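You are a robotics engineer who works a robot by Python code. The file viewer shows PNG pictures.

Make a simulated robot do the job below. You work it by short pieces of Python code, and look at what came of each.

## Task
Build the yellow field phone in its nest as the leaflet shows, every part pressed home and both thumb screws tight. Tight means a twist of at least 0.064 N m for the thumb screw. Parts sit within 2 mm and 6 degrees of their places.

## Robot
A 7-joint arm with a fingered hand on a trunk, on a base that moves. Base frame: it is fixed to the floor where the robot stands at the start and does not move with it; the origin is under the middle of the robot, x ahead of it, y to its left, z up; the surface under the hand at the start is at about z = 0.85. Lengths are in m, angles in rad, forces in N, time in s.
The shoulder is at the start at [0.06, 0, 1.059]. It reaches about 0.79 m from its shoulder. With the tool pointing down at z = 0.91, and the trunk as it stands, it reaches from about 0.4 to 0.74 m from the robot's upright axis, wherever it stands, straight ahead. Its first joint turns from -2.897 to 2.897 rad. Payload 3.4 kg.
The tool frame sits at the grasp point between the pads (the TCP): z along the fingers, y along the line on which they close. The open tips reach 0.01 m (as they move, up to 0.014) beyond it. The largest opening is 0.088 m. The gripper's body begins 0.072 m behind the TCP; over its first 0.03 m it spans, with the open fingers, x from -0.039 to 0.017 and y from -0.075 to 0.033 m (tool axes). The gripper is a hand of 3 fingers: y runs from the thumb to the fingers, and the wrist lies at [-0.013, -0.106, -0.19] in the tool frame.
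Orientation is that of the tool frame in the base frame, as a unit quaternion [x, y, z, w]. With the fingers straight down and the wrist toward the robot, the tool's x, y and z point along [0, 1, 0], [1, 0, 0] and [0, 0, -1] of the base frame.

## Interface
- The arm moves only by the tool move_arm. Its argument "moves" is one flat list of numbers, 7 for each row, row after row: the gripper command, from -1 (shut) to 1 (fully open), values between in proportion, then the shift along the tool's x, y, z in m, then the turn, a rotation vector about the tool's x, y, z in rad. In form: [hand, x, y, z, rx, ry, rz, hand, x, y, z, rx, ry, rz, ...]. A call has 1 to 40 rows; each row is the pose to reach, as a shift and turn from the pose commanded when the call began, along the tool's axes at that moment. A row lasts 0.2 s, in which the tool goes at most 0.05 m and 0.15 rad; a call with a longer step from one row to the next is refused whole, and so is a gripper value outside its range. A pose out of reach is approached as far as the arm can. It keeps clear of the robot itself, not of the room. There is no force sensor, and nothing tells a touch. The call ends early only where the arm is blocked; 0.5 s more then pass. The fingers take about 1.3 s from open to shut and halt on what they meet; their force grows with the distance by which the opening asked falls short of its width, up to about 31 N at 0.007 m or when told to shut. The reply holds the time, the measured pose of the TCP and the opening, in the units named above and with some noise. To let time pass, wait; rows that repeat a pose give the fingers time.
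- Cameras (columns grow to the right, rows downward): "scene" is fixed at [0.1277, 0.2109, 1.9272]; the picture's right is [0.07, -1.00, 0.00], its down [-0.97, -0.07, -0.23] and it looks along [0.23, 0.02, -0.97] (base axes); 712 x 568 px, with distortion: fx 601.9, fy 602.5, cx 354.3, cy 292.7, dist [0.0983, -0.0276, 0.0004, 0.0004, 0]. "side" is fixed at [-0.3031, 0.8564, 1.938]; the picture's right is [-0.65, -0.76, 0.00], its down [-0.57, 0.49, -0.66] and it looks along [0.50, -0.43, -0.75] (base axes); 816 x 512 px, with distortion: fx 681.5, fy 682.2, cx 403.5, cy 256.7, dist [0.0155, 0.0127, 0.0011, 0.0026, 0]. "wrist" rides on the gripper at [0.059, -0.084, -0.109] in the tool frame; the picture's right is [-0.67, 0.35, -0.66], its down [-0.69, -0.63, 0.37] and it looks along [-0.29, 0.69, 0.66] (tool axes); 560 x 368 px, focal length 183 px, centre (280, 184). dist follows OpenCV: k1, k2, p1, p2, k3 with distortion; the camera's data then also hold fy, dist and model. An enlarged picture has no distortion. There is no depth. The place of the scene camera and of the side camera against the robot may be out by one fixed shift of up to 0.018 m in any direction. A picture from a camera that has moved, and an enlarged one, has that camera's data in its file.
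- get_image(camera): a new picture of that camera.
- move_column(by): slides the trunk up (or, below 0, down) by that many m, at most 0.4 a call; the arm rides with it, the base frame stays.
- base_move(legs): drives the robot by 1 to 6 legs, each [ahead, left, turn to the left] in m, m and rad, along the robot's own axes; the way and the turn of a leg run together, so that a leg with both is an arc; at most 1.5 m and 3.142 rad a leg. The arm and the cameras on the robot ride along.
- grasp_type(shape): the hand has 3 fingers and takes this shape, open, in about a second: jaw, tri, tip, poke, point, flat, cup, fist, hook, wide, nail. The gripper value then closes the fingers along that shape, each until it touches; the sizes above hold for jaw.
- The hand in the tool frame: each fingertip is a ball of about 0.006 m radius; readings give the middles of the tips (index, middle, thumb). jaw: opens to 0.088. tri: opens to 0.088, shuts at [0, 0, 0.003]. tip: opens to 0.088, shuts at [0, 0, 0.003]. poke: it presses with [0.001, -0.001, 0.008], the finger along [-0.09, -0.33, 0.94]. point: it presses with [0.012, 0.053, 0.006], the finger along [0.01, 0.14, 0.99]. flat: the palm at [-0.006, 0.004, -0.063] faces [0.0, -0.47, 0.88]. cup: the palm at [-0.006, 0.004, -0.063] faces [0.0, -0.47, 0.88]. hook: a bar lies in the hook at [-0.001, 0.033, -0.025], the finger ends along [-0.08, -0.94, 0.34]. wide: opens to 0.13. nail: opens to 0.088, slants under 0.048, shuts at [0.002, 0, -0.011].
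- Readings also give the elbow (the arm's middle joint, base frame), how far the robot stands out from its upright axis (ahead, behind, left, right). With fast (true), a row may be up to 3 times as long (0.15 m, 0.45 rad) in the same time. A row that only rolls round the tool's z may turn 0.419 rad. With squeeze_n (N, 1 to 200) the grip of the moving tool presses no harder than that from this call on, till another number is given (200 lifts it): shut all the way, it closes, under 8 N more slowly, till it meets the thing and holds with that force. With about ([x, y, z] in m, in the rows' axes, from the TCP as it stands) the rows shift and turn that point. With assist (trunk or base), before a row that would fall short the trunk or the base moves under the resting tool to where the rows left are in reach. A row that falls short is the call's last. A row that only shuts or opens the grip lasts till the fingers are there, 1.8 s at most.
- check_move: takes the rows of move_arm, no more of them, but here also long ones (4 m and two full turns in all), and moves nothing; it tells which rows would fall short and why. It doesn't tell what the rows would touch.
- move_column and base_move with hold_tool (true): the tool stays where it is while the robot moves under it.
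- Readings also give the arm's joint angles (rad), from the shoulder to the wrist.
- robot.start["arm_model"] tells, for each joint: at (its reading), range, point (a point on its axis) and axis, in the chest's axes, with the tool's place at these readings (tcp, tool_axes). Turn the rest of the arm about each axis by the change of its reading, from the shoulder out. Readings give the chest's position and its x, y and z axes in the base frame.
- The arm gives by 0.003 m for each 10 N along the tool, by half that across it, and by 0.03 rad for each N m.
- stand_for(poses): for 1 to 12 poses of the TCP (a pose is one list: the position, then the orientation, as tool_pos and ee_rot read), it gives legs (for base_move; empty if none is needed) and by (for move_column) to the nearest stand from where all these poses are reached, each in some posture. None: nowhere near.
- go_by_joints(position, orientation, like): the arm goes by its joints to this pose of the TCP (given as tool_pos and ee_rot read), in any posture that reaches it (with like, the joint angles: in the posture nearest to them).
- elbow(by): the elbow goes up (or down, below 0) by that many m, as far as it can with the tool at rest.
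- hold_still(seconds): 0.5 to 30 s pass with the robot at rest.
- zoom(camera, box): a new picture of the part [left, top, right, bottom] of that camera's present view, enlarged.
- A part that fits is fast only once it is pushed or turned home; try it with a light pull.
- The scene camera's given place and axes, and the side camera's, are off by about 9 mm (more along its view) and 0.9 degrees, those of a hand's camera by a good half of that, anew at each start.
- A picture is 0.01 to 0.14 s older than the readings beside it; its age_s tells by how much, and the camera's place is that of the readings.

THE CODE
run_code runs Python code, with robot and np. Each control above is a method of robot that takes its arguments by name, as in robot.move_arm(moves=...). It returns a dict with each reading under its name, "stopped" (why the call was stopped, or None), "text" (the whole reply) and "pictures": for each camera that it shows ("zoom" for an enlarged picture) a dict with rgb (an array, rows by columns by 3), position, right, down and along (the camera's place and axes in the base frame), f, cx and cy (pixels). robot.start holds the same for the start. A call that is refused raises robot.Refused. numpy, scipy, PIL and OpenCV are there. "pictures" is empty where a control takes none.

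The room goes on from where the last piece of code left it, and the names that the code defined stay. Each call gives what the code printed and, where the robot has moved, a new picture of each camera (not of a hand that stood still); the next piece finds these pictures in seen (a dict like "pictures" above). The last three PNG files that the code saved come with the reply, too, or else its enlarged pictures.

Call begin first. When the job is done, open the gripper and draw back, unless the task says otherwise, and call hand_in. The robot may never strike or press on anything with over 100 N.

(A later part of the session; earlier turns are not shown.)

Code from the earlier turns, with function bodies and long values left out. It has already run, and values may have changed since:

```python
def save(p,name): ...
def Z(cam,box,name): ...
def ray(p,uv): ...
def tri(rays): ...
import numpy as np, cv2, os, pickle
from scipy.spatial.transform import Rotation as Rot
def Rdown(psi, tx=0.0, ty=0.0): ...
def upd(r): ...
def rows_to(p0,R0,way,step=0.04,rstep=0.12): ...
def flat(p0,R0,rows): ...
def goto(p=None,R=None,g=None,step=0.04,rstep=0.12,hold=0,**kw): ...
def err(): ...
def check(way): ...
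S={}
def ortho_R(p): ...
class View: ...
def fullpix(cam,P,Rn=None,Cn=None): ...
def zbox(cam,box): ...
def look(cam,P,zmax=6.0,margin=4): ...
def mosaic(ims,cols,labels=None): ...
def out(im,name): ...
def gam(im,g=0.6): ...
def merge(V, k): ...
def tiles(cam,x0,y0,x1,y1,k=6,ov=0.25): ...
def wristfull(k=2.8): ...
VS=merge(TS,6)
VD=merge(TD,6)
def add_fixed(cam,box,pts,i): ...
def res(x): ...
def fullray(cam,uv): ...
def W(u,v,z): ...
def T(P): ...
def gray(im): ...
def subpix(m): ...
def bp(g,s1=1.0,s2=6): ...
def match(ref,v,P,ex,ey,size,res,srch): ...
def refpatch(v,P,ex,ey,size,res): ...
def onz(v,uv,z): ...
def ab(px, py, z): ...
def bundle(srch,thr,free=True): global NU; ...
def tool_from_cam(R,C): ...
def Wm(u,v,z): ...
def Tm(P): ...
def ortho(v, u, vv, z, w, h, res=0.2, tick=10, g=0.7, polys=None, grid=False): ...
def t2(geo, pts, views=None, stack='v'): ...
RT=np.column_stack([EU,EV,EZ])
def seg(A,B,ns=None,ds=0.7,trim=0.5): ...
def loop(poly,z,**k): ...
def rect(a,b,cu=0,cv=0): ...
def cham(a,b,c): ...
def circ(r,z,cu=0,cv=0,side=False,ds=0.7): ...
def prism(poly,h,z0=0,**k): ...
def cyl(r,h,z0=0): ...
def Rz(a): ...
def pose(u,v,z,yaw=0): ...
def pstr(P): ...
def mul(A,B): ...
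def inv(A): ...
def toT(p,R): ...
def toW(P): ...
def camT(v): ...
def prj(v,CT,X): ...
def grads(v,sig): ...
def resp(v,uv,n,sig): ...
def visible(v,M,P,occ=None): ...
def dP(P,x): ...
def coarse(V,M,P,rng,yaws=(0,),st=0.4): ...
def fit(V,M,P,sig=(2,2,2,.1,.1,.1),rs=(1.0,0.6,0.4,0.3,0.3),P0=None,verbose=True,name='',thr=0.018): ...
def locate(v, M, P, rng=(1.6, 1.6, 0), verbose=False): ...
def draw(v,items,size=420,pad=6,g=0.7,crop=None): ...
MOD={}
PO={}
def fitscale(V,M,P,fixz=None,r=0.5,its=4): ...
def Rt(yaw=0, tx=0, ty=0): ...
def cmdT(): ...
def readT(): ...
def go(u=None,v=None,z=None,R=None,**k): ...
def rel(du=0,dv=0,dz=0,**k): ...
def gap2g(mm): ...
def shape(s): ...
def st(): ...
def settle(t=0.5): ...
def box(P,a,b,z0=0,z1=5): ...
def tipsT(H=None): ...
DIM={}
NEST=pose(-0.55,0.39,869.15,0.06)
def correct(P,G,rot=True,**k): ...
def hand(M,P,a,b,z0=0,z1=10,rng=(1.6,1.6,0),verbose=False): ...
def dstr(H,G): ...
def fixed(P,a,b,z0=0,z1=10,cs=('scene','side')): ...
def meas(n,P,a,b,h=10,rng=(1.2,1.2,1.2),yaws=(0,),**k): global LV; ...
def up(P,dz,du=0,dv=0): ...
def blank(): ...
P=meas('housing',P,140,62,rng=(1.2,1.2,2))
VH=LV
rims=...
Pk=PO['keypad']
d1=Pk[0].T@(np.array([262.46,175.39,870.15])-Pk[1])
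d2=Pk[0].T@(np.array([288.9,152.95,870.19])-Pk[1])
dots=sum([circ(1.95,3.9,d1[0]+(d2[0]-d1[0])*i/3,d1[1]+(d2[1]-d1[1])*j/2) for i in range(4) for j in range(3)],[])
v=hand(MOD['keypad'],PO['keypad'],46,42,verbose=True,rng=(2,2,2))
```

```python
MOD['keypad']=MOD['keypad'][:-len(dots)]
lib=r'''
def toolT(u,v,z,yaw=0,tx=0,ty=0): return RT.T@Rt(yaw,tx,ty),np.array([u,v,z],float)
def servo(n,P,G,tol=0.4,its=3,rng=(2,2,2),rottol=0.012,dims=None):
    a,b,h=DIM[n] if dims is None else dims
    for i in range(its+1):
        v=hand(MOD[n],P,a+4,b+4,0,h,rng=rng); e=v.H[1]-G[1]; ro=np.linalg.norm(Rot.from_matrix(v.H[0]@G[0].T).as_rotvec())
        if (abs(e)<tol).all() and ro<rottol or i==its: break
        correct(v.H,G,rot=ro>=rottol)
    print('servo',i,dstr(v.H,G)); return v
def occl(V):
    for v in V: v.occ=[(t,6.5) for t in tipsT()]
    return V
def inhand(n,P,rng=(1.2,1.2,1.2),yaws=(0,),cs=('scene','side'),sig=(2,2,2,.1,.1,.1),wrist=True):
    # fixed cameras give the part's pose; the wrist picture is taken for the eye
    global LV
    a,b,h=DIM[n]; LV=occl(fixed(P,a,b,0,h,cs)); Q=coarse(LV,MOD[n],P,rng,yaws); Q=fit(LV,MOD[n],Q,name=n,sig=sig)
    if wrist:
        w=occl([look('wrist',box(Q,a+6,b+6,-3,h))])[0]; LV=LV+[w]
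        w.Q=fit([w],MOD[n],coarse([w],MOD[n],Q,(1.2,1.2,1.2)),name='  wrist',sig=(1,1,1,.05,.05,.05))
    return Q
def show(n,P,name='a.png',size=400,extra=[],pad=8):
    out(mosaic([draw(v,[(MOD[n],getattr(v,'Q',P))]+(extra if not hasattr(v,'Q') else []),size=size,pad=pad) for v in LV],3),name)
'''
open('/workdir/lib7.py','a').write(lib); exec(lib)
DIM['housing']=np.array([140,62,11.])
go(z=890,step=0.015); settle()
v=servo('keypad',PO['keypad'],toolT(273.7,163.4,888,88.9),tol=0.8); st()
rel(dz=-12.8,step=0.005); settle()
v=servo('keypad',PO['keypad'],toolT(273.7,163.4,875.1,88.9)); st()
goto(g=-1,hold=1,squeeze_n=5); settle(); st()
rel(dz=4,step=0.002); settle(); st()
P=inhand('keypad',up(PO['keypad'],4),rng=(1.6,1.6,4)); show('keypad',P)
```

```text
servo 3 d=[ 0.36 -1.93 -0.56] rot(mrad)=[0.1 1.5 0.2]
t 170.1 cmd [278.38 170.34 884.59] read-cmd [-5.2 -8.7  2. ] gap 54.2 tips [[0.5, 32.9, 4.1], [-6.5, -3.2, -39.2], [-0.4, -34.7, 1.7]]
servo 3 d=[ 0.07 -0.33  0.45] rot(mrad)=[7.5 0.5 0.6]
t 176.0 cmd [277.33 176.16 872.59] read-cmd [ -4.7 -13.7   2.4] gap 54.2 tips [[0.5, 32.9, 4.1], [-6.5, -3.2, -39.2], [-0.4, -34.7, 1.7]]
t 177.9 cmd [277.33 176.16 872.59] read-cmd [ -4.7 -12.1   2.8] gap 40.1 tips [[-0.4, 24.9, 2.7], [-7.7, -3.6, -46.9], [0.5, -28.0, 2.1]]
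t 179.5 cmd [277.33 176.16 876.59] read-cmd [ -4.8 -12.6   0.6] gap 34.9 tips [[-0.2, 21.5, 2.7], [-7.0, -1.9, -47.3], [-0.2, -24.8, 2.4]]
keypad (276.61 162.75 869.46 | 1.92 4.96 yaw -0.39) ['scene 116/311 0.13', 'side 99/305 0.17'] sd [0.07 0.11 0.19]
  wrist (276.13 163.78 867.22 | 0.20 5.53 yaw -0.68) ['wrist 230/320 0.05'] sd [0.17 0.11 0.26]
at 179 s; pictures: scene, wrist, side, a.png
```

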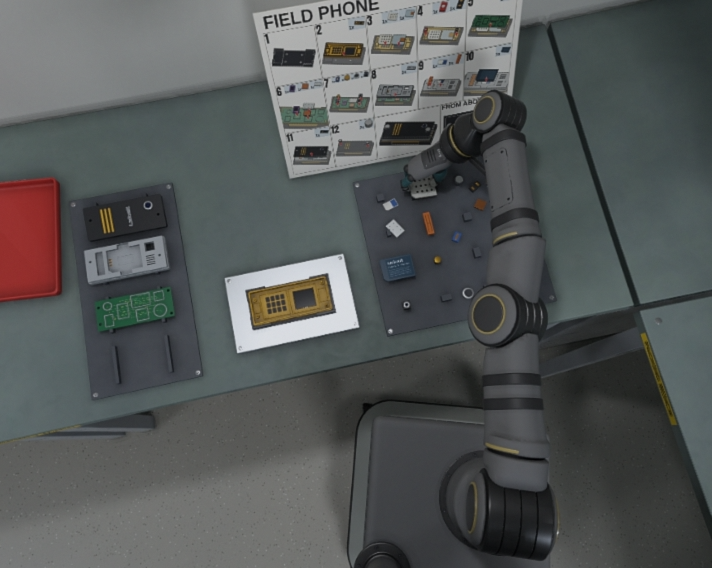

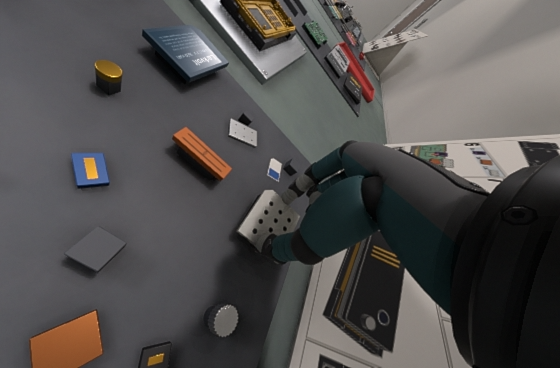

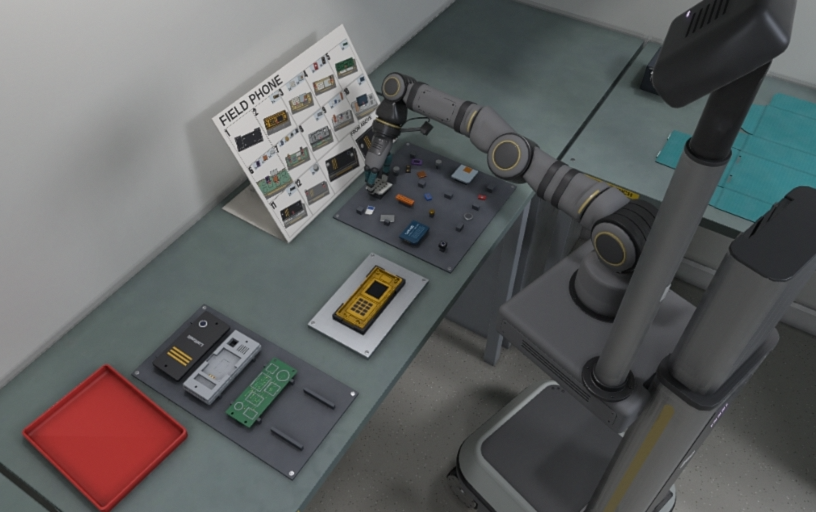

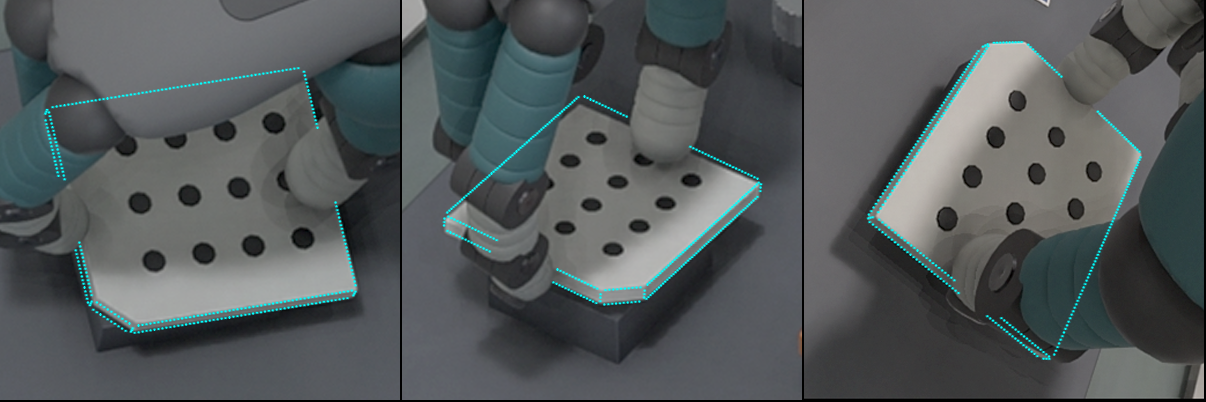

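```python
lib=r'''
def sync(H=None):
    if H is None: S['cp'],S['cR']=S['p'].copy(),S['R'].copy()
    else: S['cp'],S['cR']=toW(H)
def base(a,l,t=0.0,**k):
    r=upd(robot.base_move(legs=[[a,l,t]],**k)); settle(); sync(); print('base',r['robot x, y, heading'])
def safe(way):
    t=check(way)
    if not t.startswith('every row'): raise RuntimeError(t)
'''
open('/workdir/lib7.py','a').write(lib); exec(lib)
rel(dz=-2.5,step=0.001); settle(); goto(g=gap2g(54),hold=4); settle(); st(); sync()
rel(dv=-8,dz=25,step=0.006); rel(dv=-60,dz=30,step=0.02); settle(); sync()
base(0.04,0)
go(273.7,100,930,Rt(88.9)); settle(); st()
P=inhand('keypad',PO['keypad'],rng=(5,3,0),yaws=(-2,-1,0,1,2),sig=(3,3,.3,.01,.01,.1)); show('keypad',P)
```

```text
t 183.3 cmd [277.33 176.16 874.09] read-cmd [ -3.5 -13.8  -0.5] gap 53.0 tips [[0.4, 33.3, 3.2], [-6.3, -3.5, -39.8], [0.5, -34.3, 3.0]]
base [0.0391, -0.0003, 0.004]
t 189.7 cmd [273.7 100.  930. ] read-cmd [-0.8  0.5 -1. ] gap 53.0 tips [[0.4, 33.3, 3.2], [-6.3, -3.5, -39.8], [0.5, -34.3, 3.0]]
keypad (278.57 163.41 866.40 | -0.07 -0.15 yaw -0.38) ['scene 95/322 0.13', 'side 141/350 0.11'] sd [0.06 0.09 0.15]
  wrist (280.05 165.11 865.03 | 0.51 -0.18 yaw -0.50) ['wrist 149/359 0.04'] sd [0.21 0.55 0.74]
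at 190 s; pictures: scene, wrist, side, a.png
```

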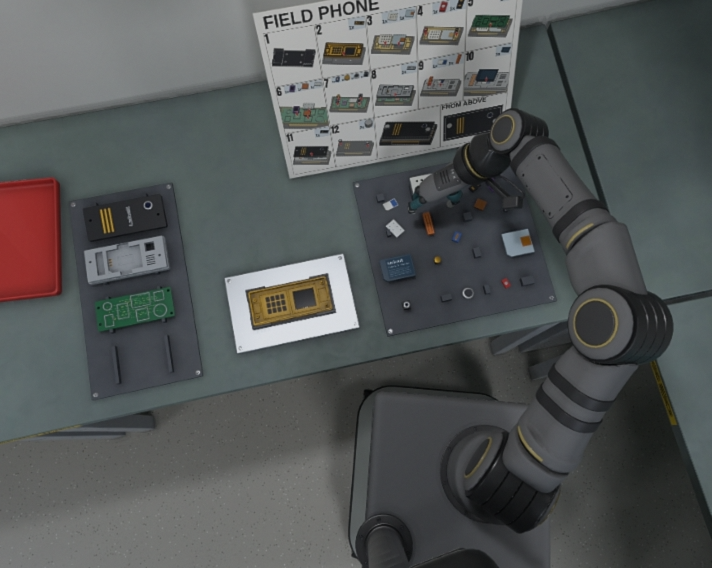

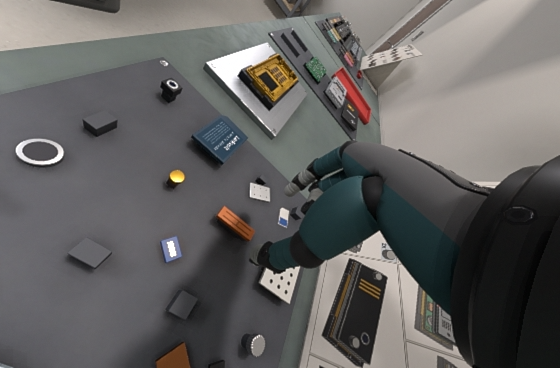

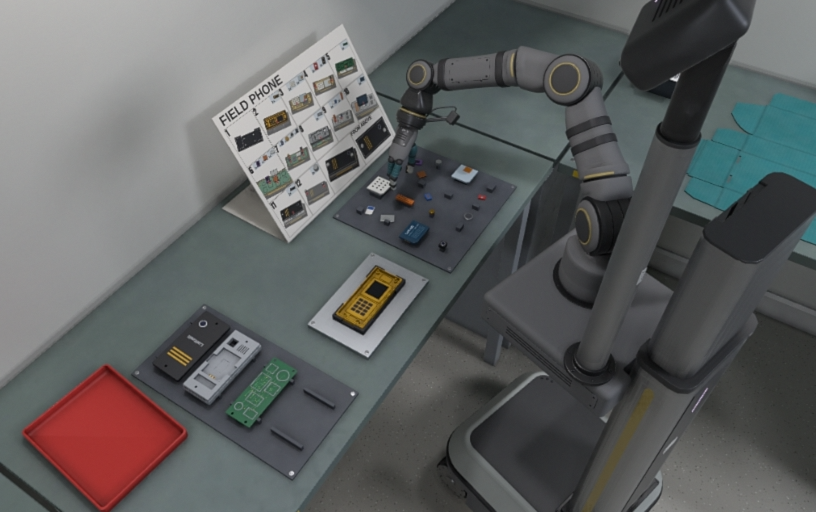

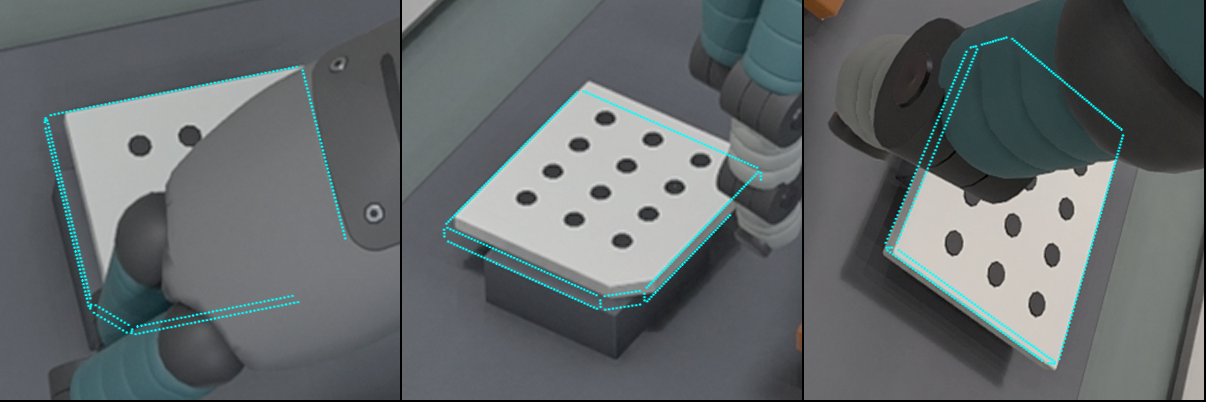

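```python
P=coarse(LV[:2],MOD['keypad'],pose(282,163.4,866.2,-0.4),(3,2,0),(-1,0,1)); P=fit(LV[:2],MOD['keypad'],P,sig=(2,2,.1,.003,.003,.05)); PO['keypad']=P
lib=r'''
def yawof(P): return np.degrees(np.arctan2(P[0][1,0],P[0][0,0]))
def approach(n,yawoff,zc,opening,du=0,dv=0,tx=-0.9,ty=0,tipz=2.9,hover=16,top=925):
    # zc: height of the ball centres over the part's bottom
    P=PO[n]; c=P[0]@np.array([du,dv,zc])+P[1]; yw=yawof(P)+yawoff; Rr=toolT(0,0,0,yw,tx,ty)[0]; c=c-Rr@np.array([0,0,tipz]); R=Rt(yw,tx,ty)
    safe([(Wm(c[0],c[1],top),R),(Wm(*c),R)])
    go(c[0],c[1],top,R,g=gap2g(opening)); go(z=c[2]+hover,step=0.015); settle()
    servo(n,P,(Rr,c+[0,0,hover]),tol=0.8,its=2)
    rel(dz=-hover+1.0,step=0.005); settle()
    v=servo(n,P,(Rr,c)); st(); return v
'''
open('/workdir/lib7.py','a').write(lib); exec(lib)
v=approach('keypad',90,4.6,54)
goto(g=-1,hold=1,squeeze_n=5); settle(); st()
rel(dz=4,step=0.002); settle(); st()
P=inhand('keypad',up(PO['keypad'],4),rng=(1.6,1.6,4)); show('keypad',P)
```

```text
(281.86 163.45 866.31 | -0.09 0.14 yaw -0.13) ['scene 79/318 0.16', 'side 228/350 0.08'] sd [0.06 0.05 0.07]
servo 2 d=[ 0.55  0.6  -0.12] rot(mrad)=[-2.   1.   3.4]
servo 1 d=[ 0.13 -0.22  0.37] rot(mrad)=[-4.1  2.   2. ]
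t 197.0 cmd [281.47 163.68 872.33] read-cmd [-1.4  1.2  1.4] gap 53.0 tips [[0.4, 33.3, 3.2], [-6.3, -3.5, -39.8], [0.5, -34.3, 3.0]]
t 199.0 cmd [281.47 163.68 872.33] read-cmd [-1.5  1.1  1.6] gap 42.1 tips [[-0.9, 27.6, 3.9], [-7.2, -3.2, -46.8], [-0.7, -26.1, 3.1]]
t 200.2 cmd [281.47 163.68 876.33] read-cmd [-0.9  0.9 -1.2] gap 41.1 tips [[-0.9, 27.6, 3.9], [-7.2, -3.2, -46.8], [-0.7, -26.1, 3.1]]
keypad (279.58 163.46 869.17 | 0.43 -0.39 yaw -0.38) ['scene 111/324 0.13', 'side 150/324 0.14'] sd [0.07 0.07 0.11]
  wrist (278.47 163.89 868.29 | 0.56 -1.12 yaw -0.65) ['wrist 226/315 0.04'] sd [0.22 0.12 0.27]
at 200 s; pictures: scene, wrist, side, a.png
```

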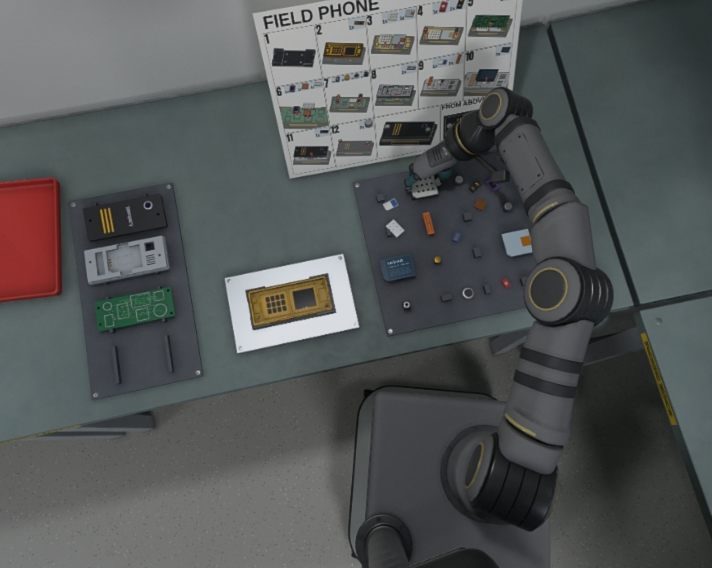

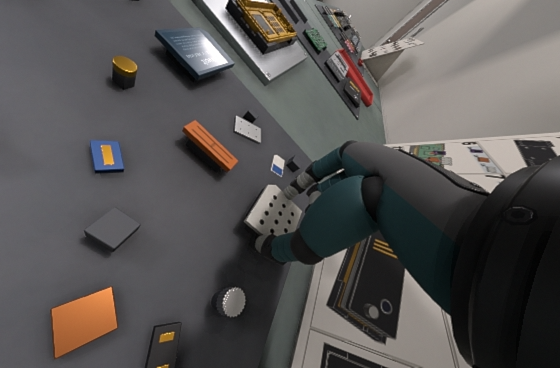

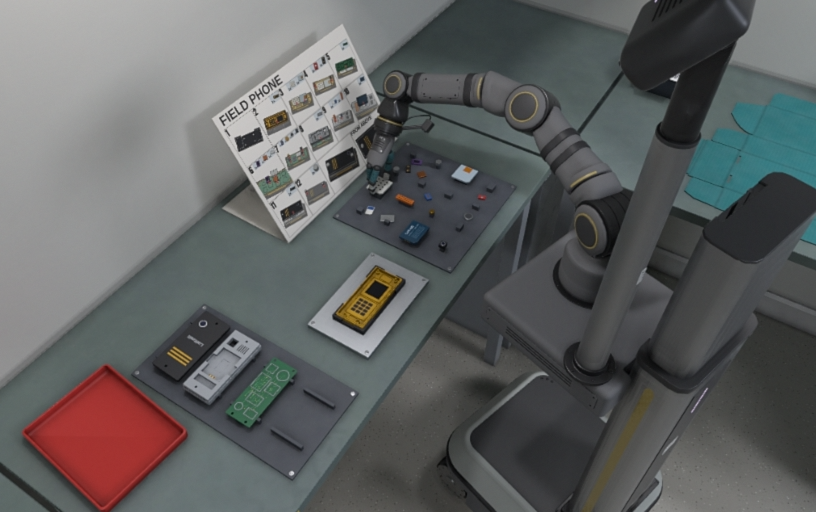

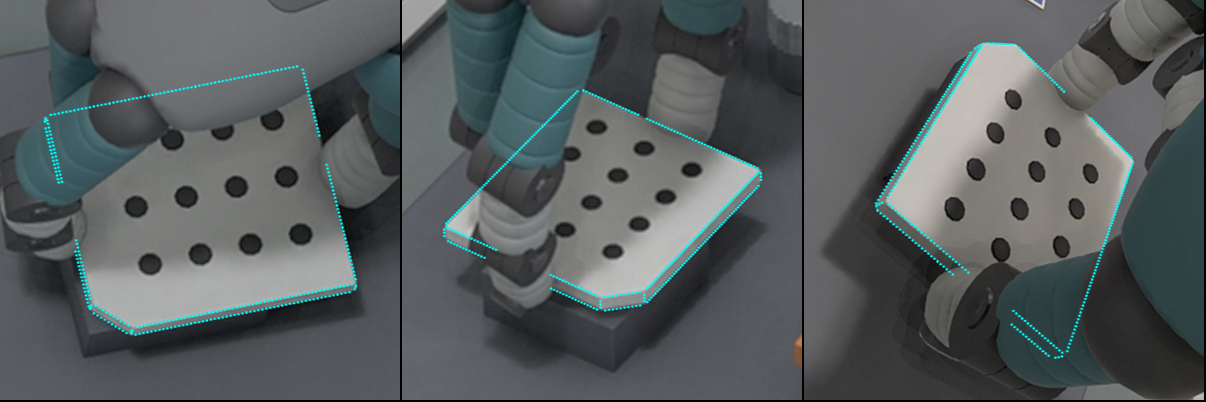

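```python
PIH=mul(inv(cmdT()),P)
lib=r'''
def carry(G,PIH,top=925,step=0.03):
    C=mul(G,inv(PIH)); p,R=toW(C); pt=p.copy(); pt[2]=top/1000; p0=S['cp'].copy(); p0[2]=top/1000
    safe([(p0,S['cR']),(pt,R),(p,R)])
    goto(p0,step=0.012); goto(pt,R,step=step); goto(p,R,step=0.01); settle()
def flatpose(P,z=None): return pose(P[1][0],P[1][1],P[1][2] if z is None else z,yawof(P))
'''
open('/workdir/lib7.py','a').write(lib); exec(lib)
HP=flatpose(meas('housing',PO['housing'],140,62),869.35); PO['housing']=HP
SEAT={'keypad':pose(-27.9,-0.1,2.1),'display':pose(24.05,-0.1,2.1),'mic':pose(-60,-0.1,2.1),'ear':pose(58.5,-0.1,2.1)}
G=mul(HP,SEAT['keypad']); carry(up(G,12),PIH)
P=inhand('keypad',up(G,12),rng=(2,2,2),yaws=(-1,0,1)); show('keypad',P,extra=[(MOD['rims'],HP)]); st(); print(pstr(G))
```

```text
housing (-0.96 0.11 869.55 | 0.37 -0.12 yaw -0.01) ['scene 416/658 0.11', 'side 486/658 0.09'] sd [0.02 0.03 0.05]
keypad (-28.88 -0.86 884.35 | -1.68 0.49 yaw -0.15) ['scene 68/252 0.16', 'side 126/322 0.14'] sd [0.07 0.06 0.13]
  wrist (-29.68 0.16 884.24 | -0.08 -0.30 yaw -0.44) ['wrist 184/319 0.06'] sd [0.23 0.12 0.27]
t 206.5 cmd [-26.92   0.29 890.59] read-cmd [-0.6 -1.4  0.1] gap 41.4 tips [[-0.5, 28.3, 3.4], [-6.9, -2.3, -48.1], [-0.5, -26.9, 2.0]]
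(-28.86 0.01 871.45 | 0.00 0.00 yaw -0.01)
at 207 s; pictures: scene, wrist, side, a.png
```

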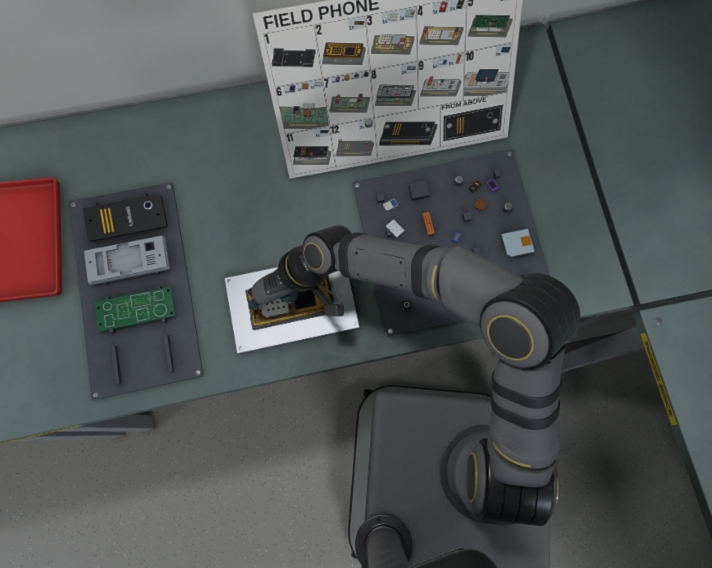

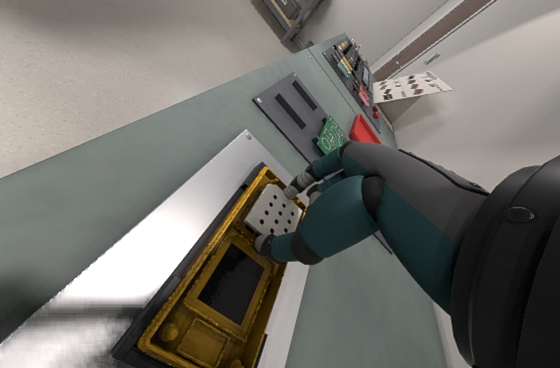

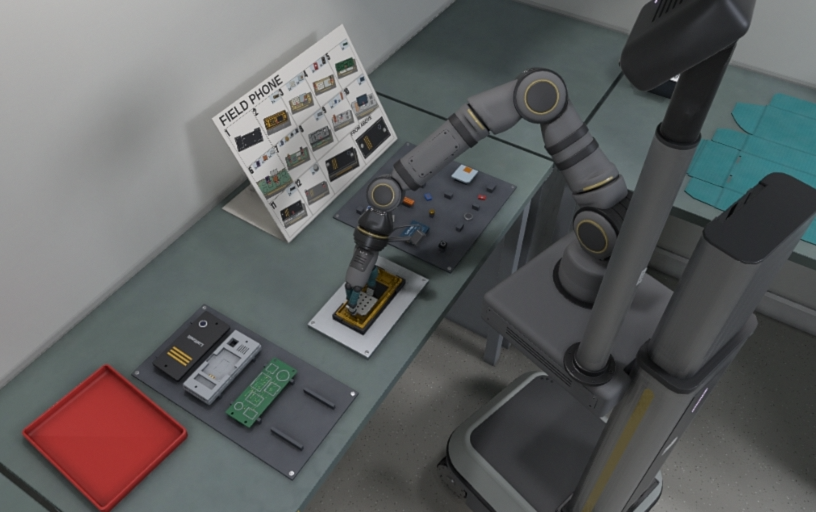

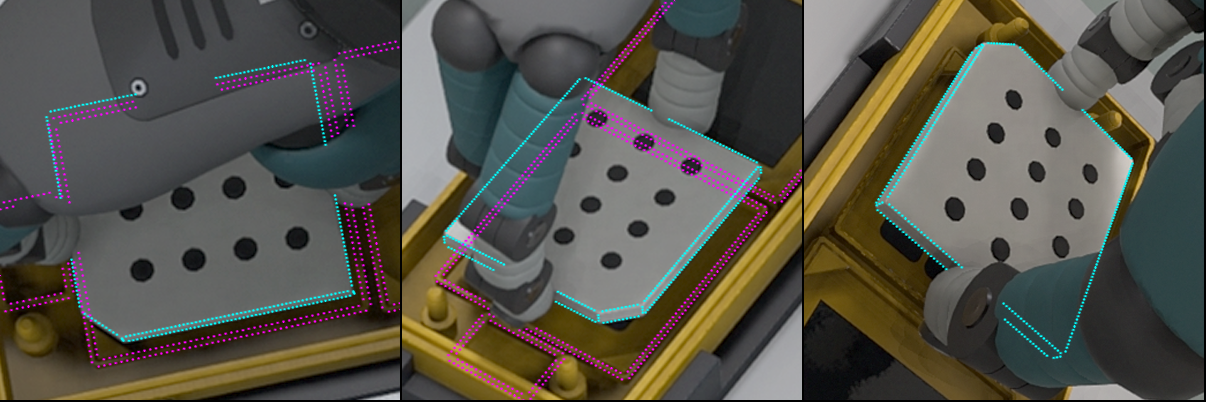

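```python
lib=r'''
def hullmask(v,items,grow=0.8):
    m=np.zeros(v.rgb.shape[:2],np.uint8); CT=camT(v)
    for M,P in items:
        X=M[:,:3]@P[0].T+P[1]; uv=prj(v,CT,X); s=v.f/np.linalg.norm(CT[1]-P[1]); h=cv2.convexHull(uv.astype(np.int32))
        cv2.fillConvexPoly(m,h,1); cv2.polylines(m,[h],True,1,max(1,int(2*grow*s)))
    return m>0
STATIC={}
def m3(n,P,rng=(1.2,1.2,1.2),yaws=(0,),sig=(2,2,2,.1,.1,.1),held=True,around=22,verbose=True,cs=('scene','side'),refit=True):
    # part n and the built phone (STATIC['M'] at STATIC['P']) from all three cameras
    global LV
    a,b,h=DIM[n]; F=fixed(P,a,b,0,h,cs); w=look('wrist',box(P,a+around,b+around,-4,h)); LV=F+[w]
    if held: occl(LV)
    Q=coarse(LV,MOD[n],P,rng,yaws); Q=fit(LV,MOD[n],Q,sig=sig,rs=(1.0,0.6),verbose=False)
    for v in LV: v.mask=hullmask(v,[(MOD[n],Q)]+STATIC.get('hide',[]))
    if refit: STATIC['P']=fit(F,STATIC['M'],STATIC['P'],sig=(.5,.5,.02,.0003,.0003,.005),rs=(0.6,0.4,0.3),verbose=False)
    w.H=locate(w,STATIC['M'],STATIC['P'],rng=(1.6,1.6,0.8))
    for v in LV: v.mask=None
    Q=coarse(LV,MOD[n],Q,(0.8,0.8,0.8)); Q=fit(LV,MOD[n],Q,sig=sig,rs=(0.7,0.5,0.35,0.3),verbose=False)
    if verbose:
        fit(LV,MOD[n],Q,sig=sig,rs=(0.3,),name=n+' off seat '+pstr(mul(inv(seat(n)),Q))+' abs')
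    return Q
def seat(n): return mul(STATIC['P'],SEAT[n])
def show3(n,P,name='a.png',size=420,pad=8):
    out(mosaic([draw(v,[(MOD[n],P),(STATIC['M'],STATIC['P'])],size=size,pad=pad) for v in LV],3),name)
def align(n,P,dz,tol=0.2,its=6,ztol=0.5,off=None,rottol=0.8,gain=1.0):
    for i in range(its):
        G=up(seat(n),dz) if off is None else mul(up(seat(n),dz),off); e=mul(inv(G),P); ro=np.degrees(Rot.from_matrix(e[0]).as_rotvec())
        rbad=abs(ro[2])>rottol or max(abs(ro[:2]))>2.5*rottol
        if max(abs(e[1][:2]))<tol and abs(e[1][2])<ztol and not rbad: break
        g=gain if np.linalg.norm(e[1])>1.2 else 0.75*gain
        G2=(Rot.from_rotvec(Rot.from_matrix(G[0]@P[0].T).as_rotvec()*0.7).as_matrix()@P[0],P[1]+(G[1]-P[1])*g)
        G2=correct(P,G2,rot=rbad); P=m3(n,G2)
    return P
'''
open('/workdir/lib8.py','w').write(lib); exec(lib)
MOD['rims'][:,1]-=0.1
STATIC.update(M=np.vstack([MOD['housing'],MOD['rims']]),P=HP)
P=m3('keypad',P); print(pstr(STATIC['P']),dstr(LV[2].H,readT()))
P=align('keypad',P,7,tol=0.4,its=2)
P=align('keypad',P,4.0,rottol=0.5); st()
show3('keypad',P)
```

```text
keypad off seat (0.15 -1.24 12.69 | 1.75 -1.46 yaw -0.92) abs (-28.69 -1.28 884.10 | 2.08 -1.72 yaw -0.73) ['scene 80/251 0.10', 'side 28/325 0.31', 'wrist 151/319 0.07'] sd [0.04 0.04 0.06]
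(-0.91 0.08 869.37 | 0.00 -0.00 yaw 0.09) d=[ 0.15  1.14 -0.77] rot(mrad)=[ 3.4  1.5 -0.4]
keypad off seat (0.28 0.67 7.20 | -1.92 0.22 yaw 0.23) abs (-28.54 0.80 878.69 | -1.92 0.21 yaw 0.18) ['scene 67/251 0.12', 'side 108/317 0.11', 'wrist 158/312 0.10'] sd [0.04 0.03 0.05]
keypad off seat (-0.77 -0.18 6.53 | -2.04 0.35 yaw 0.07) abs (-29.61 -0.25 878.02 | -2.03 0.35 yaw 0.18) ['scene 73/252 0.09', 'side 102/320 0.16', 'wrist 150/314 0.09'] sd [0.04 0.03 0.05]
keypad off seat (0.48 0.80 4.88 | -0.70 0.20 yaw 0.19) abs (-28.46 0.76 876.39 | -0.67 0.18 yaw 0.26) ['scene 79/254 0.09', 'side 111/325 0.10', 'wrist 162/318 0.08'] sd [0.03 0.03 0.05]
keypad off seat (0.05 0.24 4.73 | -0.54 -0.06 yaw 0.13) abs (-28.91 0.15 876.26 | -0.52 -0.06 yaw 0.22) ['scene 82/249 0.07', 'side 104/320 0.16', 'wrist 165/315 0.08'] sd [0.04 0.03 0.05]
keypad off seat (0.20 0.33 4.68 | -0.62 -0.07 yaw -0.01) abs (-28.69 0.23 876.21 | -0.60 -0.06 yaw 0.06) ['scene 77/250 0.07', 'side 118/321 0.14', 'wrist 164/316 0.08'] sd [0.03 0.03 0.05]
keypad off seat (0.20 0.33 4.68 | -0.57 -0.09 yaw -0.00) abs (-28.69 0.24 876.22 | -0.55 -0.09 yaw 0.07) ['scene 77/248 0.07', 'side 113/320 0.13', 'wrist 163/316 0.08'] sd [0.03 0.03 0.05]
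keypad off seat (0.24 -0.00 4.50 | -0.52 -0.30 yaw 0.49) abs (-28.67 -0.13 876.05 | -0.49 -0.30 yaw 0.58) ['scene 78/249 0.08', 'side 107/320 0.17', 'wrist 163/313 0.09'] sd [0.04 0.03 0.05]
keypad off seat (0.04 -0.13 4.50 | -0.57 -0.27 yaw 0.68) abs (-28.94 -0.28 876.07 | -0.54 -0.28 yaw 0.78) ['scene 81/248 0.07', 'side 108/320 0.14', 'wrist 152/314 0.11'] sd [0.04 0.03 0.05]
t 214.7 cmd [-27.45  -0.27 879.37] read-cmd [-0.2  0.7  3.3] gap 41.9 tips [[-0.5, 28.3, 3.4], [-6.9, -2.3, -48.1], [0.1, -25.9, 2.3]]
at 215 s; pictures: scene, wrist, side, a.png
```

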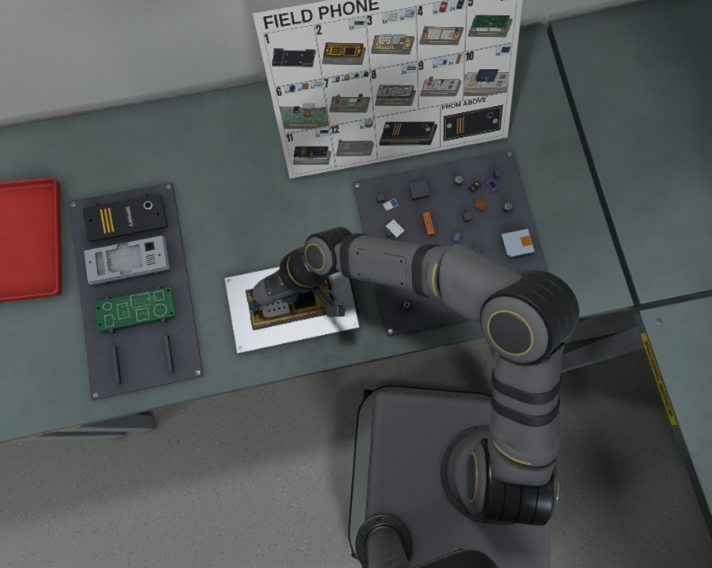

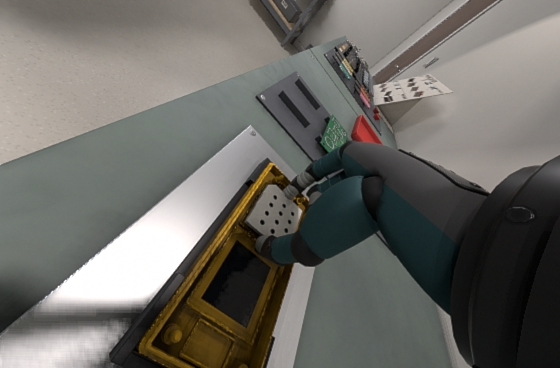

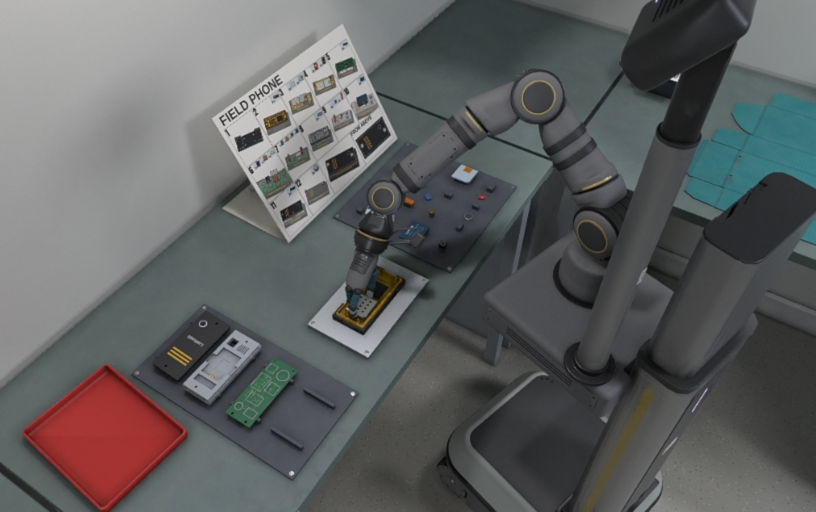

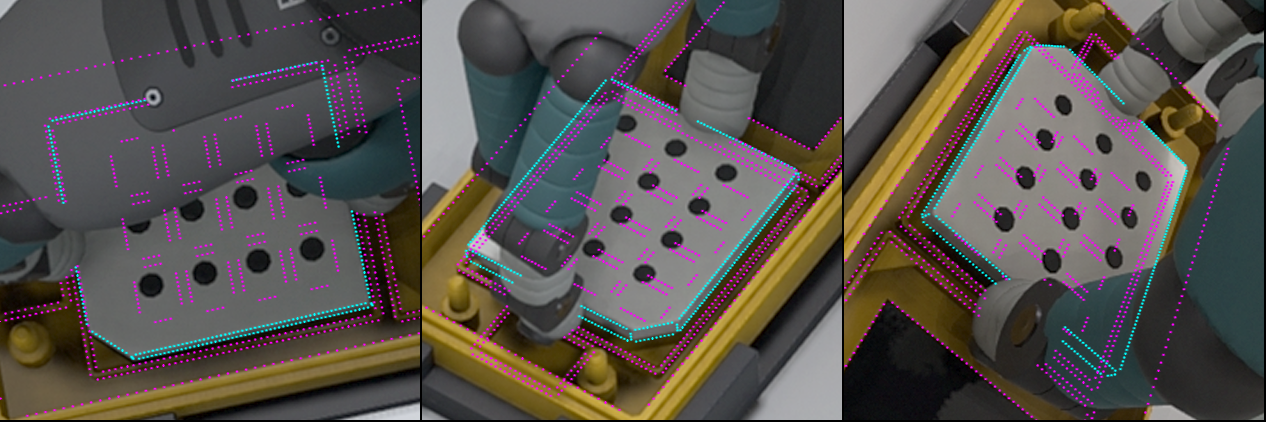

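```python
rel(dz=3.2,step=0.001); settle(); P=m3('keypad',up(P,0.5))
P=align('keypad',P,5.2,tol=0.17,ztol=0.7,rottol=0.4,its=8); st()
e=mul(inv(seat('keypad')),P)
if max(abs(e[1][:2]))<0.25 and abs(yawof(e))<0.55:
    goto(g=gap2g(50),hold=4); settle(); st()
    P=m3('keypad',up(seat('keypad'),1),rng=(2,2,2))
show3('keypad',P)
```

```text
keypad off seat (-0.29 -1.60 5.38 | -1.25 -0.00 yaw -0.50) abs (-29.27 -1.69 876.95 | -1.22 -0.00 yaw -0.41) ['scene 72/250 0.10', 'side 105/323 0.14', 'wrist 152/316 0.10'] sd [0.03 0.03 0.05]
keypad off seat (0.40 0.52 4.93 | -0.23 0.69 yaw 0.20) abs (-28.52 0.51 876.51 | -0.19 0.69 yaw 0.28) ['scene 79/251 0.09', 'side 109/317 0.14', 'wrist 160/313 0.08'] sd [0.04 0.03 0.05]
keypad off seat (0.49 0.41 5.42 | -0.21 0.97 yaw 0.57) abs (-28.43 0.39 877.02 | -0.19 0.97 yaw 0.68) ['scene 78/250 0.07', 'side 107/318 0.14', 'wrist 150/315 0.08'] sd [0.04 0.03 0.05]
keypad off seat (-0.03 -0.27 5.39 | 0.61 0.15 yaw 0.54) abs (-28.96 -0.28 876.99 | 0.64 0.15 yaw 0.65) ['scene 80/251 0.09', 'side 112/325 0.13', 'wrist 160/320 0.07'] sd [0.03 0.03 0.05]
keypad off seat (-0.86 -0.32 4.98 | -0.00 0.24 yaw 0.18) abs (-29.76 -0.34 876.58 | 0.04 0.25 yaw 0.27) ['scene 86/249 0.06', 'side 101/319 0.15', 'wrist 153/316 0.09'] sd [0.04 0.03 0.06]
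keypad off seat (0.18 0.26 4.82 | -0.12 -0.30 yaw -0.68) abs (-28.71 0.22 876.43 | -0.09 -0.30 yaw -0.57) ['scene 72/250 0.10', 'side 115/321 0.13', 'wrist 167/315 0.09'] sd [0.04 0.03 0.05]
keypad off seat (0.42 0.26 4.69 | -0.07 0.15 yaw -0.13) abs (-28.48 0.25 876.30 | -0.04 0.16 yaw -0.03) ['scene 73/249 0.09', 'side 123/323 0.12', 'wrist 162/319 0.09'] sd [0.04 0.03 0.05]
keypad off seat (-0.26 0.19 4.71 | 0.01 0.08 yaw -0.02) abs (-29.16 0.20 876.32 | 0.05 0.08 yaw 0.08) ['scene 78/249 0.06', 'side 126/322 0.12', 'wrist 164/317 0.08'] sd [0.03 0.03 0.05]
keypad off seat (-0.04 -0.01 5.21 | -0.07 0.03 yaw 0.19) abs (-28.96 0.03 876.84 | -0.02 0.02 yaw 0.29) ['scene 76/250 0.09', 'side 110/324 0.13', 'wrist 161/317 0.09'] sd [0.03 0.03 0.05]
t 225.5 cmd [-27.48   0.5  883.52] read-cmd [ 0.1 -0.9 -0.4] gap 41.4 tips [[-0.5, 28.3, 3.4], [-6.9, -2.3, -48.1], [0.2, -26.3, 2.6]]
t 227.8 cmd [-27.48   0.5  883.52] read-cmd [ 0.  -0.9 -0.5] gap 49.7 tips [[0.5, 31.7, 2.9], [-7.0, -3.6, -40.3], [-0.1, -30.8, 3.0]]
keypad off seat (-0.17 -1.57 -0.74 | -0.08 0.42 yaw -0.07) abs (-29.13 -1.51 870.90 | -0.03 0.41 yaw 0.01) ['scene 110/279 0.09', 'side 106/326 0.13', 'wrist 147/331 0.08'] sd [0.03 0.04 0.05]
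at 228 s; pictures: scene, wrist, side, a.png
```

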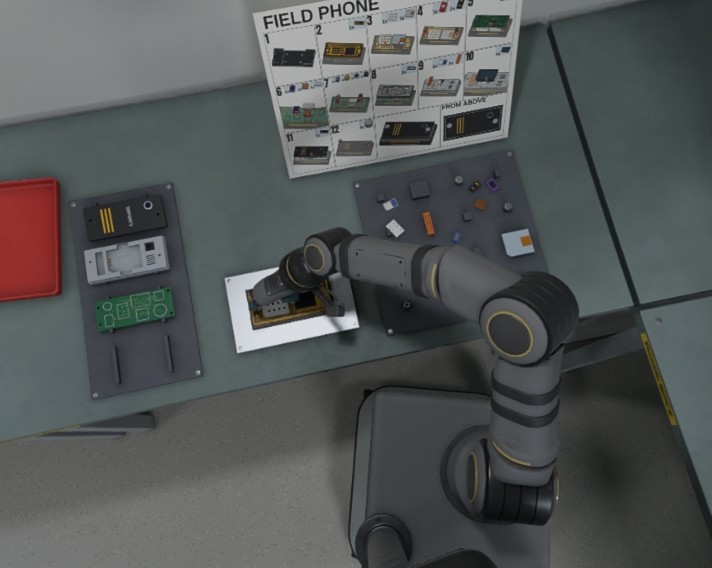

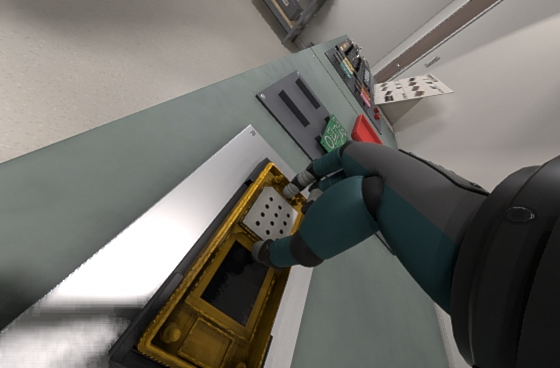

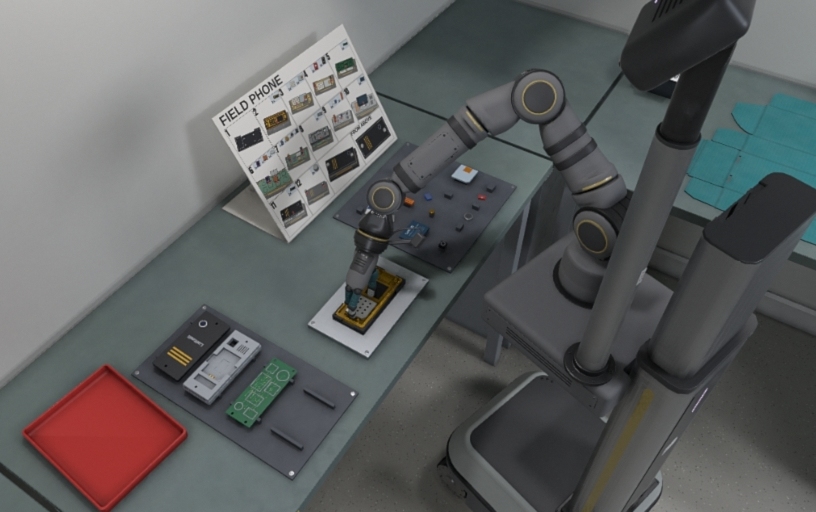

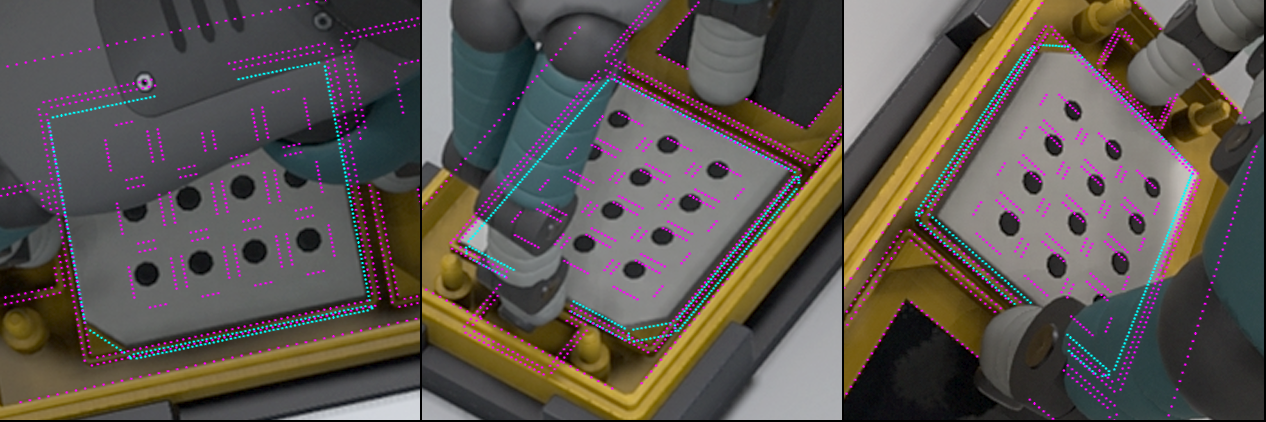

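```python
lib=r'''
def toponly(n):
    M=MOD[n]; return M[(M[:,8]>0.9)&(abs(M[:,5])<0.1)]
def inspect(n,P=None,rng=(1.2,1.2,2),yaws=(0,),wrist=True,name='a.png',size=420,sig=(2,2,2,.1,.1,.1),pad=6):
    global LV
    a,b,h=DIM[n]; P=seat(n) if P is None else P; F=fixed(P,a,b,0,h); LV=list(F); M=toponly(n)
    for v in F: v.mask=hullmask(v,[(MOD[n],P)]+STATIC.get('hide',[]))
    STATIC['P']=fit(F,STATIC['M'],STATIC['P'],sig=(.5,.5,.02,.0003,.0003,.005),rs=(0.8,0.6,0.4,0.3),verbose=False)
    if wrist:
        w=look('wrist',box(P,a+30,b+30,-4,h))
        if w is not None:
            w.mask=hullmask(w,[(MOD[n],P)]+STATIC.get('hide',[])); w.H=locate(w,STATIC['M'],STATIC['P'],rng=(1.6,1.6,0.8)); LV.append(w)
    for v in LV: v.mask=None
    Q=fit(LV,M,coarse(LV,M,P,rng,yaws),sig=sig,verbose=False); fit(LV,M,Q,sig=sig,rs=(0.3,),name=n+' off seat '+pstr(mul(inv(seat(n)),Q))+' abs')
    if name: out(mosaic([draw(v,[(M[::3],Q)],size=size,pad=pad) for v in LV],3),name)
    return Q
'''
open('/workdir/lib8.py','a').write(lib); exec(lib)
rel(dz=15,step=0.005); go(10,45,915,Rt(90),step=0.02); settle()
P=inspect('keypad')
```

```text
keypad off seat (-0.56 0.03 -0.88 | -0.33 -0.96 yaw -0.05) abs (-29.45 0.31 870.78 | -0.29 -0.96 yaw -0.04) ['scene 128/237 0.13', 'side 186/237 0.08', 'wrist 161/237 0.10'] sd [0.03 0.03 0.04]
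at 231 s; pictures: scene, wrist, side, a.png
```

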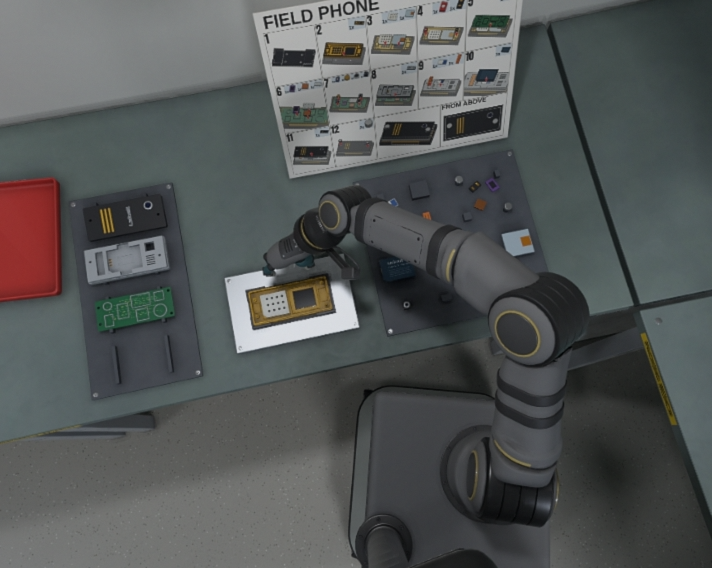

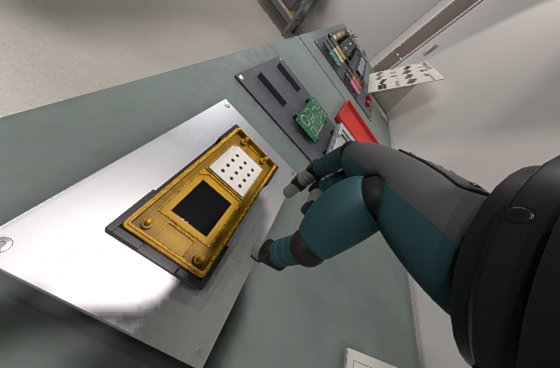

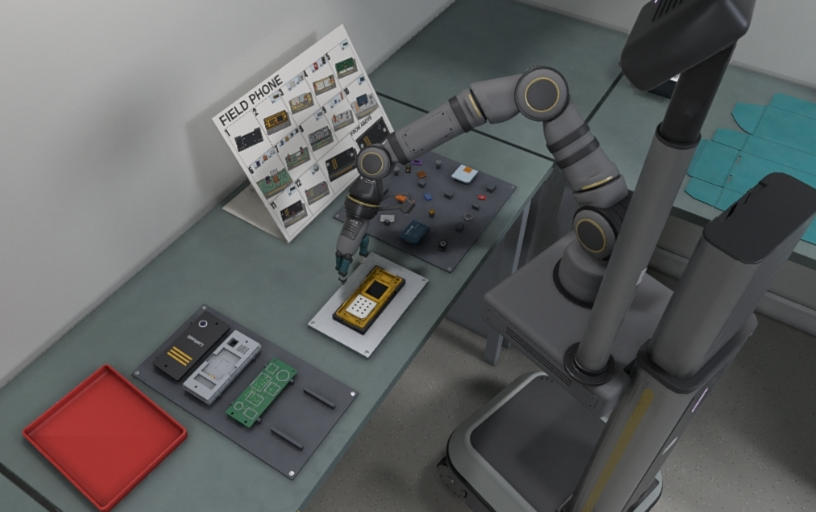

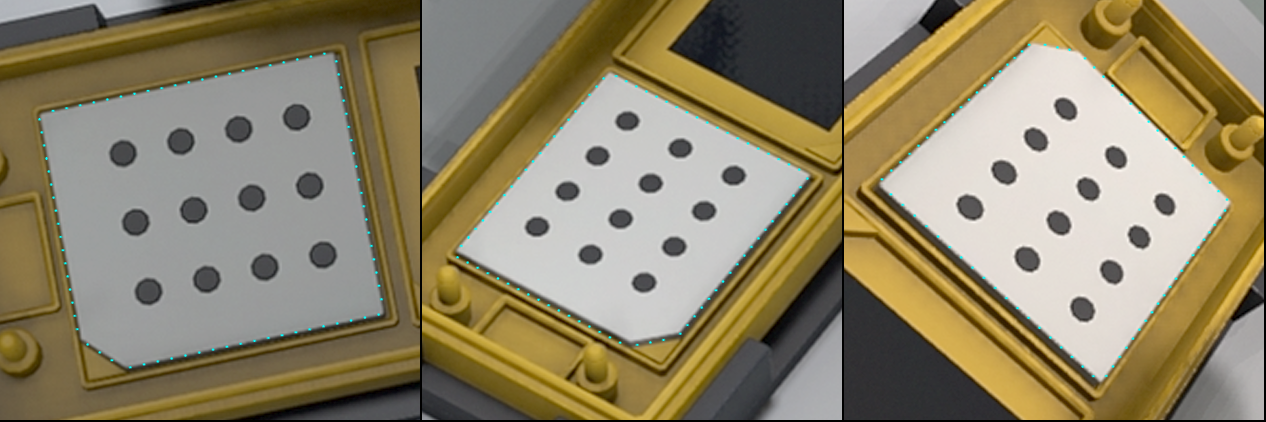

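```python
lib=r'''
def track(V,P,pts,P0,size=8,res=0.15,srch=1.5,ref=None):
    # patches on a part (local pts), reference = the first scene mosaic with the part at P0
    o=[]
    for x in pts:
        x=np.array(x,float); R0=RT@P0[0]; R1=RT@P[0]
        rf=refpatch(ref or VS,Wm(*(P0[0]@x+P0[1])),R0[:,0],R0[:,1],size/1000,res/1000); rs=[]
        for v in V:
            Q,s=match(rf,v,Wm(*(P[0]@x+P[1])),R1[:,0],R1[:,1],size/1000,res/1000,srch/1000)
            if Q is not None and s>0.6: rs.append(v.ray(v.proj(Q)))
        o.append(Tm(tri(rs)[0]) if len(rs)>1 else np.full(3,np.nan))
    return np.array(o)
def local(P,X): return (X-P[1])@P[0]
def poke(u,v,z,depth=6,yaw=90,tx=0,ty=0,dwell=1.0,hover=8,verbose=True):
    # press on the point (u,v,z) with the ball of the poke finger
    R=Rt(yaw,tx,ty); c=np.array([u,v,z+6.2])-(RT.T@R)@POKE
    go(c[0],c[1],c[2]+hover,R,step=0.02); go(z=c[2]+1,step=0.004); settle()
    t=tipsT()[0]; e=np.array([u,v])-t[:2]
    if np.linalg.norm(e)>1.3: rel(*(e*0.6)); 
    go(z=c[2]-depth,step=0.0015); settle(dwell)
    if verbose: st(); print('  tip',tipsT()[0].round(1))
    go(z=c[2]+hover,step=0.003)
'''
open('/workdir/lib8.py','a').write(lib); exec(lib)
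KP0=pose(273.69,163.43,866.2,-1.08); kd=[(-11.45,11.75,3.95),(15.4,11.75,3.95),(15.4,-10.2,3.95),(-11.45,-10.2,3.95)]
print((local(seat('keypad'),track(LV[:2],seat('keypad'),kd,KP0))-kd).round(2))
print((local(KP0,track([VS,VD],KP0,kd,KP0))-kd).round(2))
shape('poke'); tt=[]
for gg in (1,-1,1):
    goto(g=gg,hold=2); tt.append(S['r']['fingertips'][0]); st()
POKE=np.array([0.3,0.5,2.0]); print(np.mean(tt,0)*1000)
blank()
```

```text
[[-0.48  0.04 -0.43]
 [-0.5   0.11 -0.39]
 [-0.42  0.1  -0.35]
 [-0.37  0.04 -0.39]]
[[-0.02  0.03  0.03]
 [-0.02  0.01  0.07]
 [-0.02  0.02  0.06]
 [-0.02  0.01  0.08]]
t 233.1 cmd [ 10.  45. 915.] read-cmd [1.3 0.8 1.7] gap 0.1 tips [[1.8, 0.5, 2.7], [-7.5, -2.7, -40.2], [5.9, -2.5, -34.0]]
t 233.9 cmd [ 10.  45. 915.] read-cmd [1.3 0.8 1.7] gap 0.1 tips [[1.8, 0.5, 2.7], [-7.5, -2.7, -40.2], [5.9, -2.5, -34.0]]
t 239.5 cmd [ 10.  45. 915.] read-cmd [1.3 0.8 1.7] gap 0.1 tips [[1.8, 0.5, 2.7], [-7.5, -2.7, -40.2], [5.9, -2.5, -34.0]]
[1.8 0.5 2.7]
at 240 s; pictures: scene, wrist, side, a.png
```

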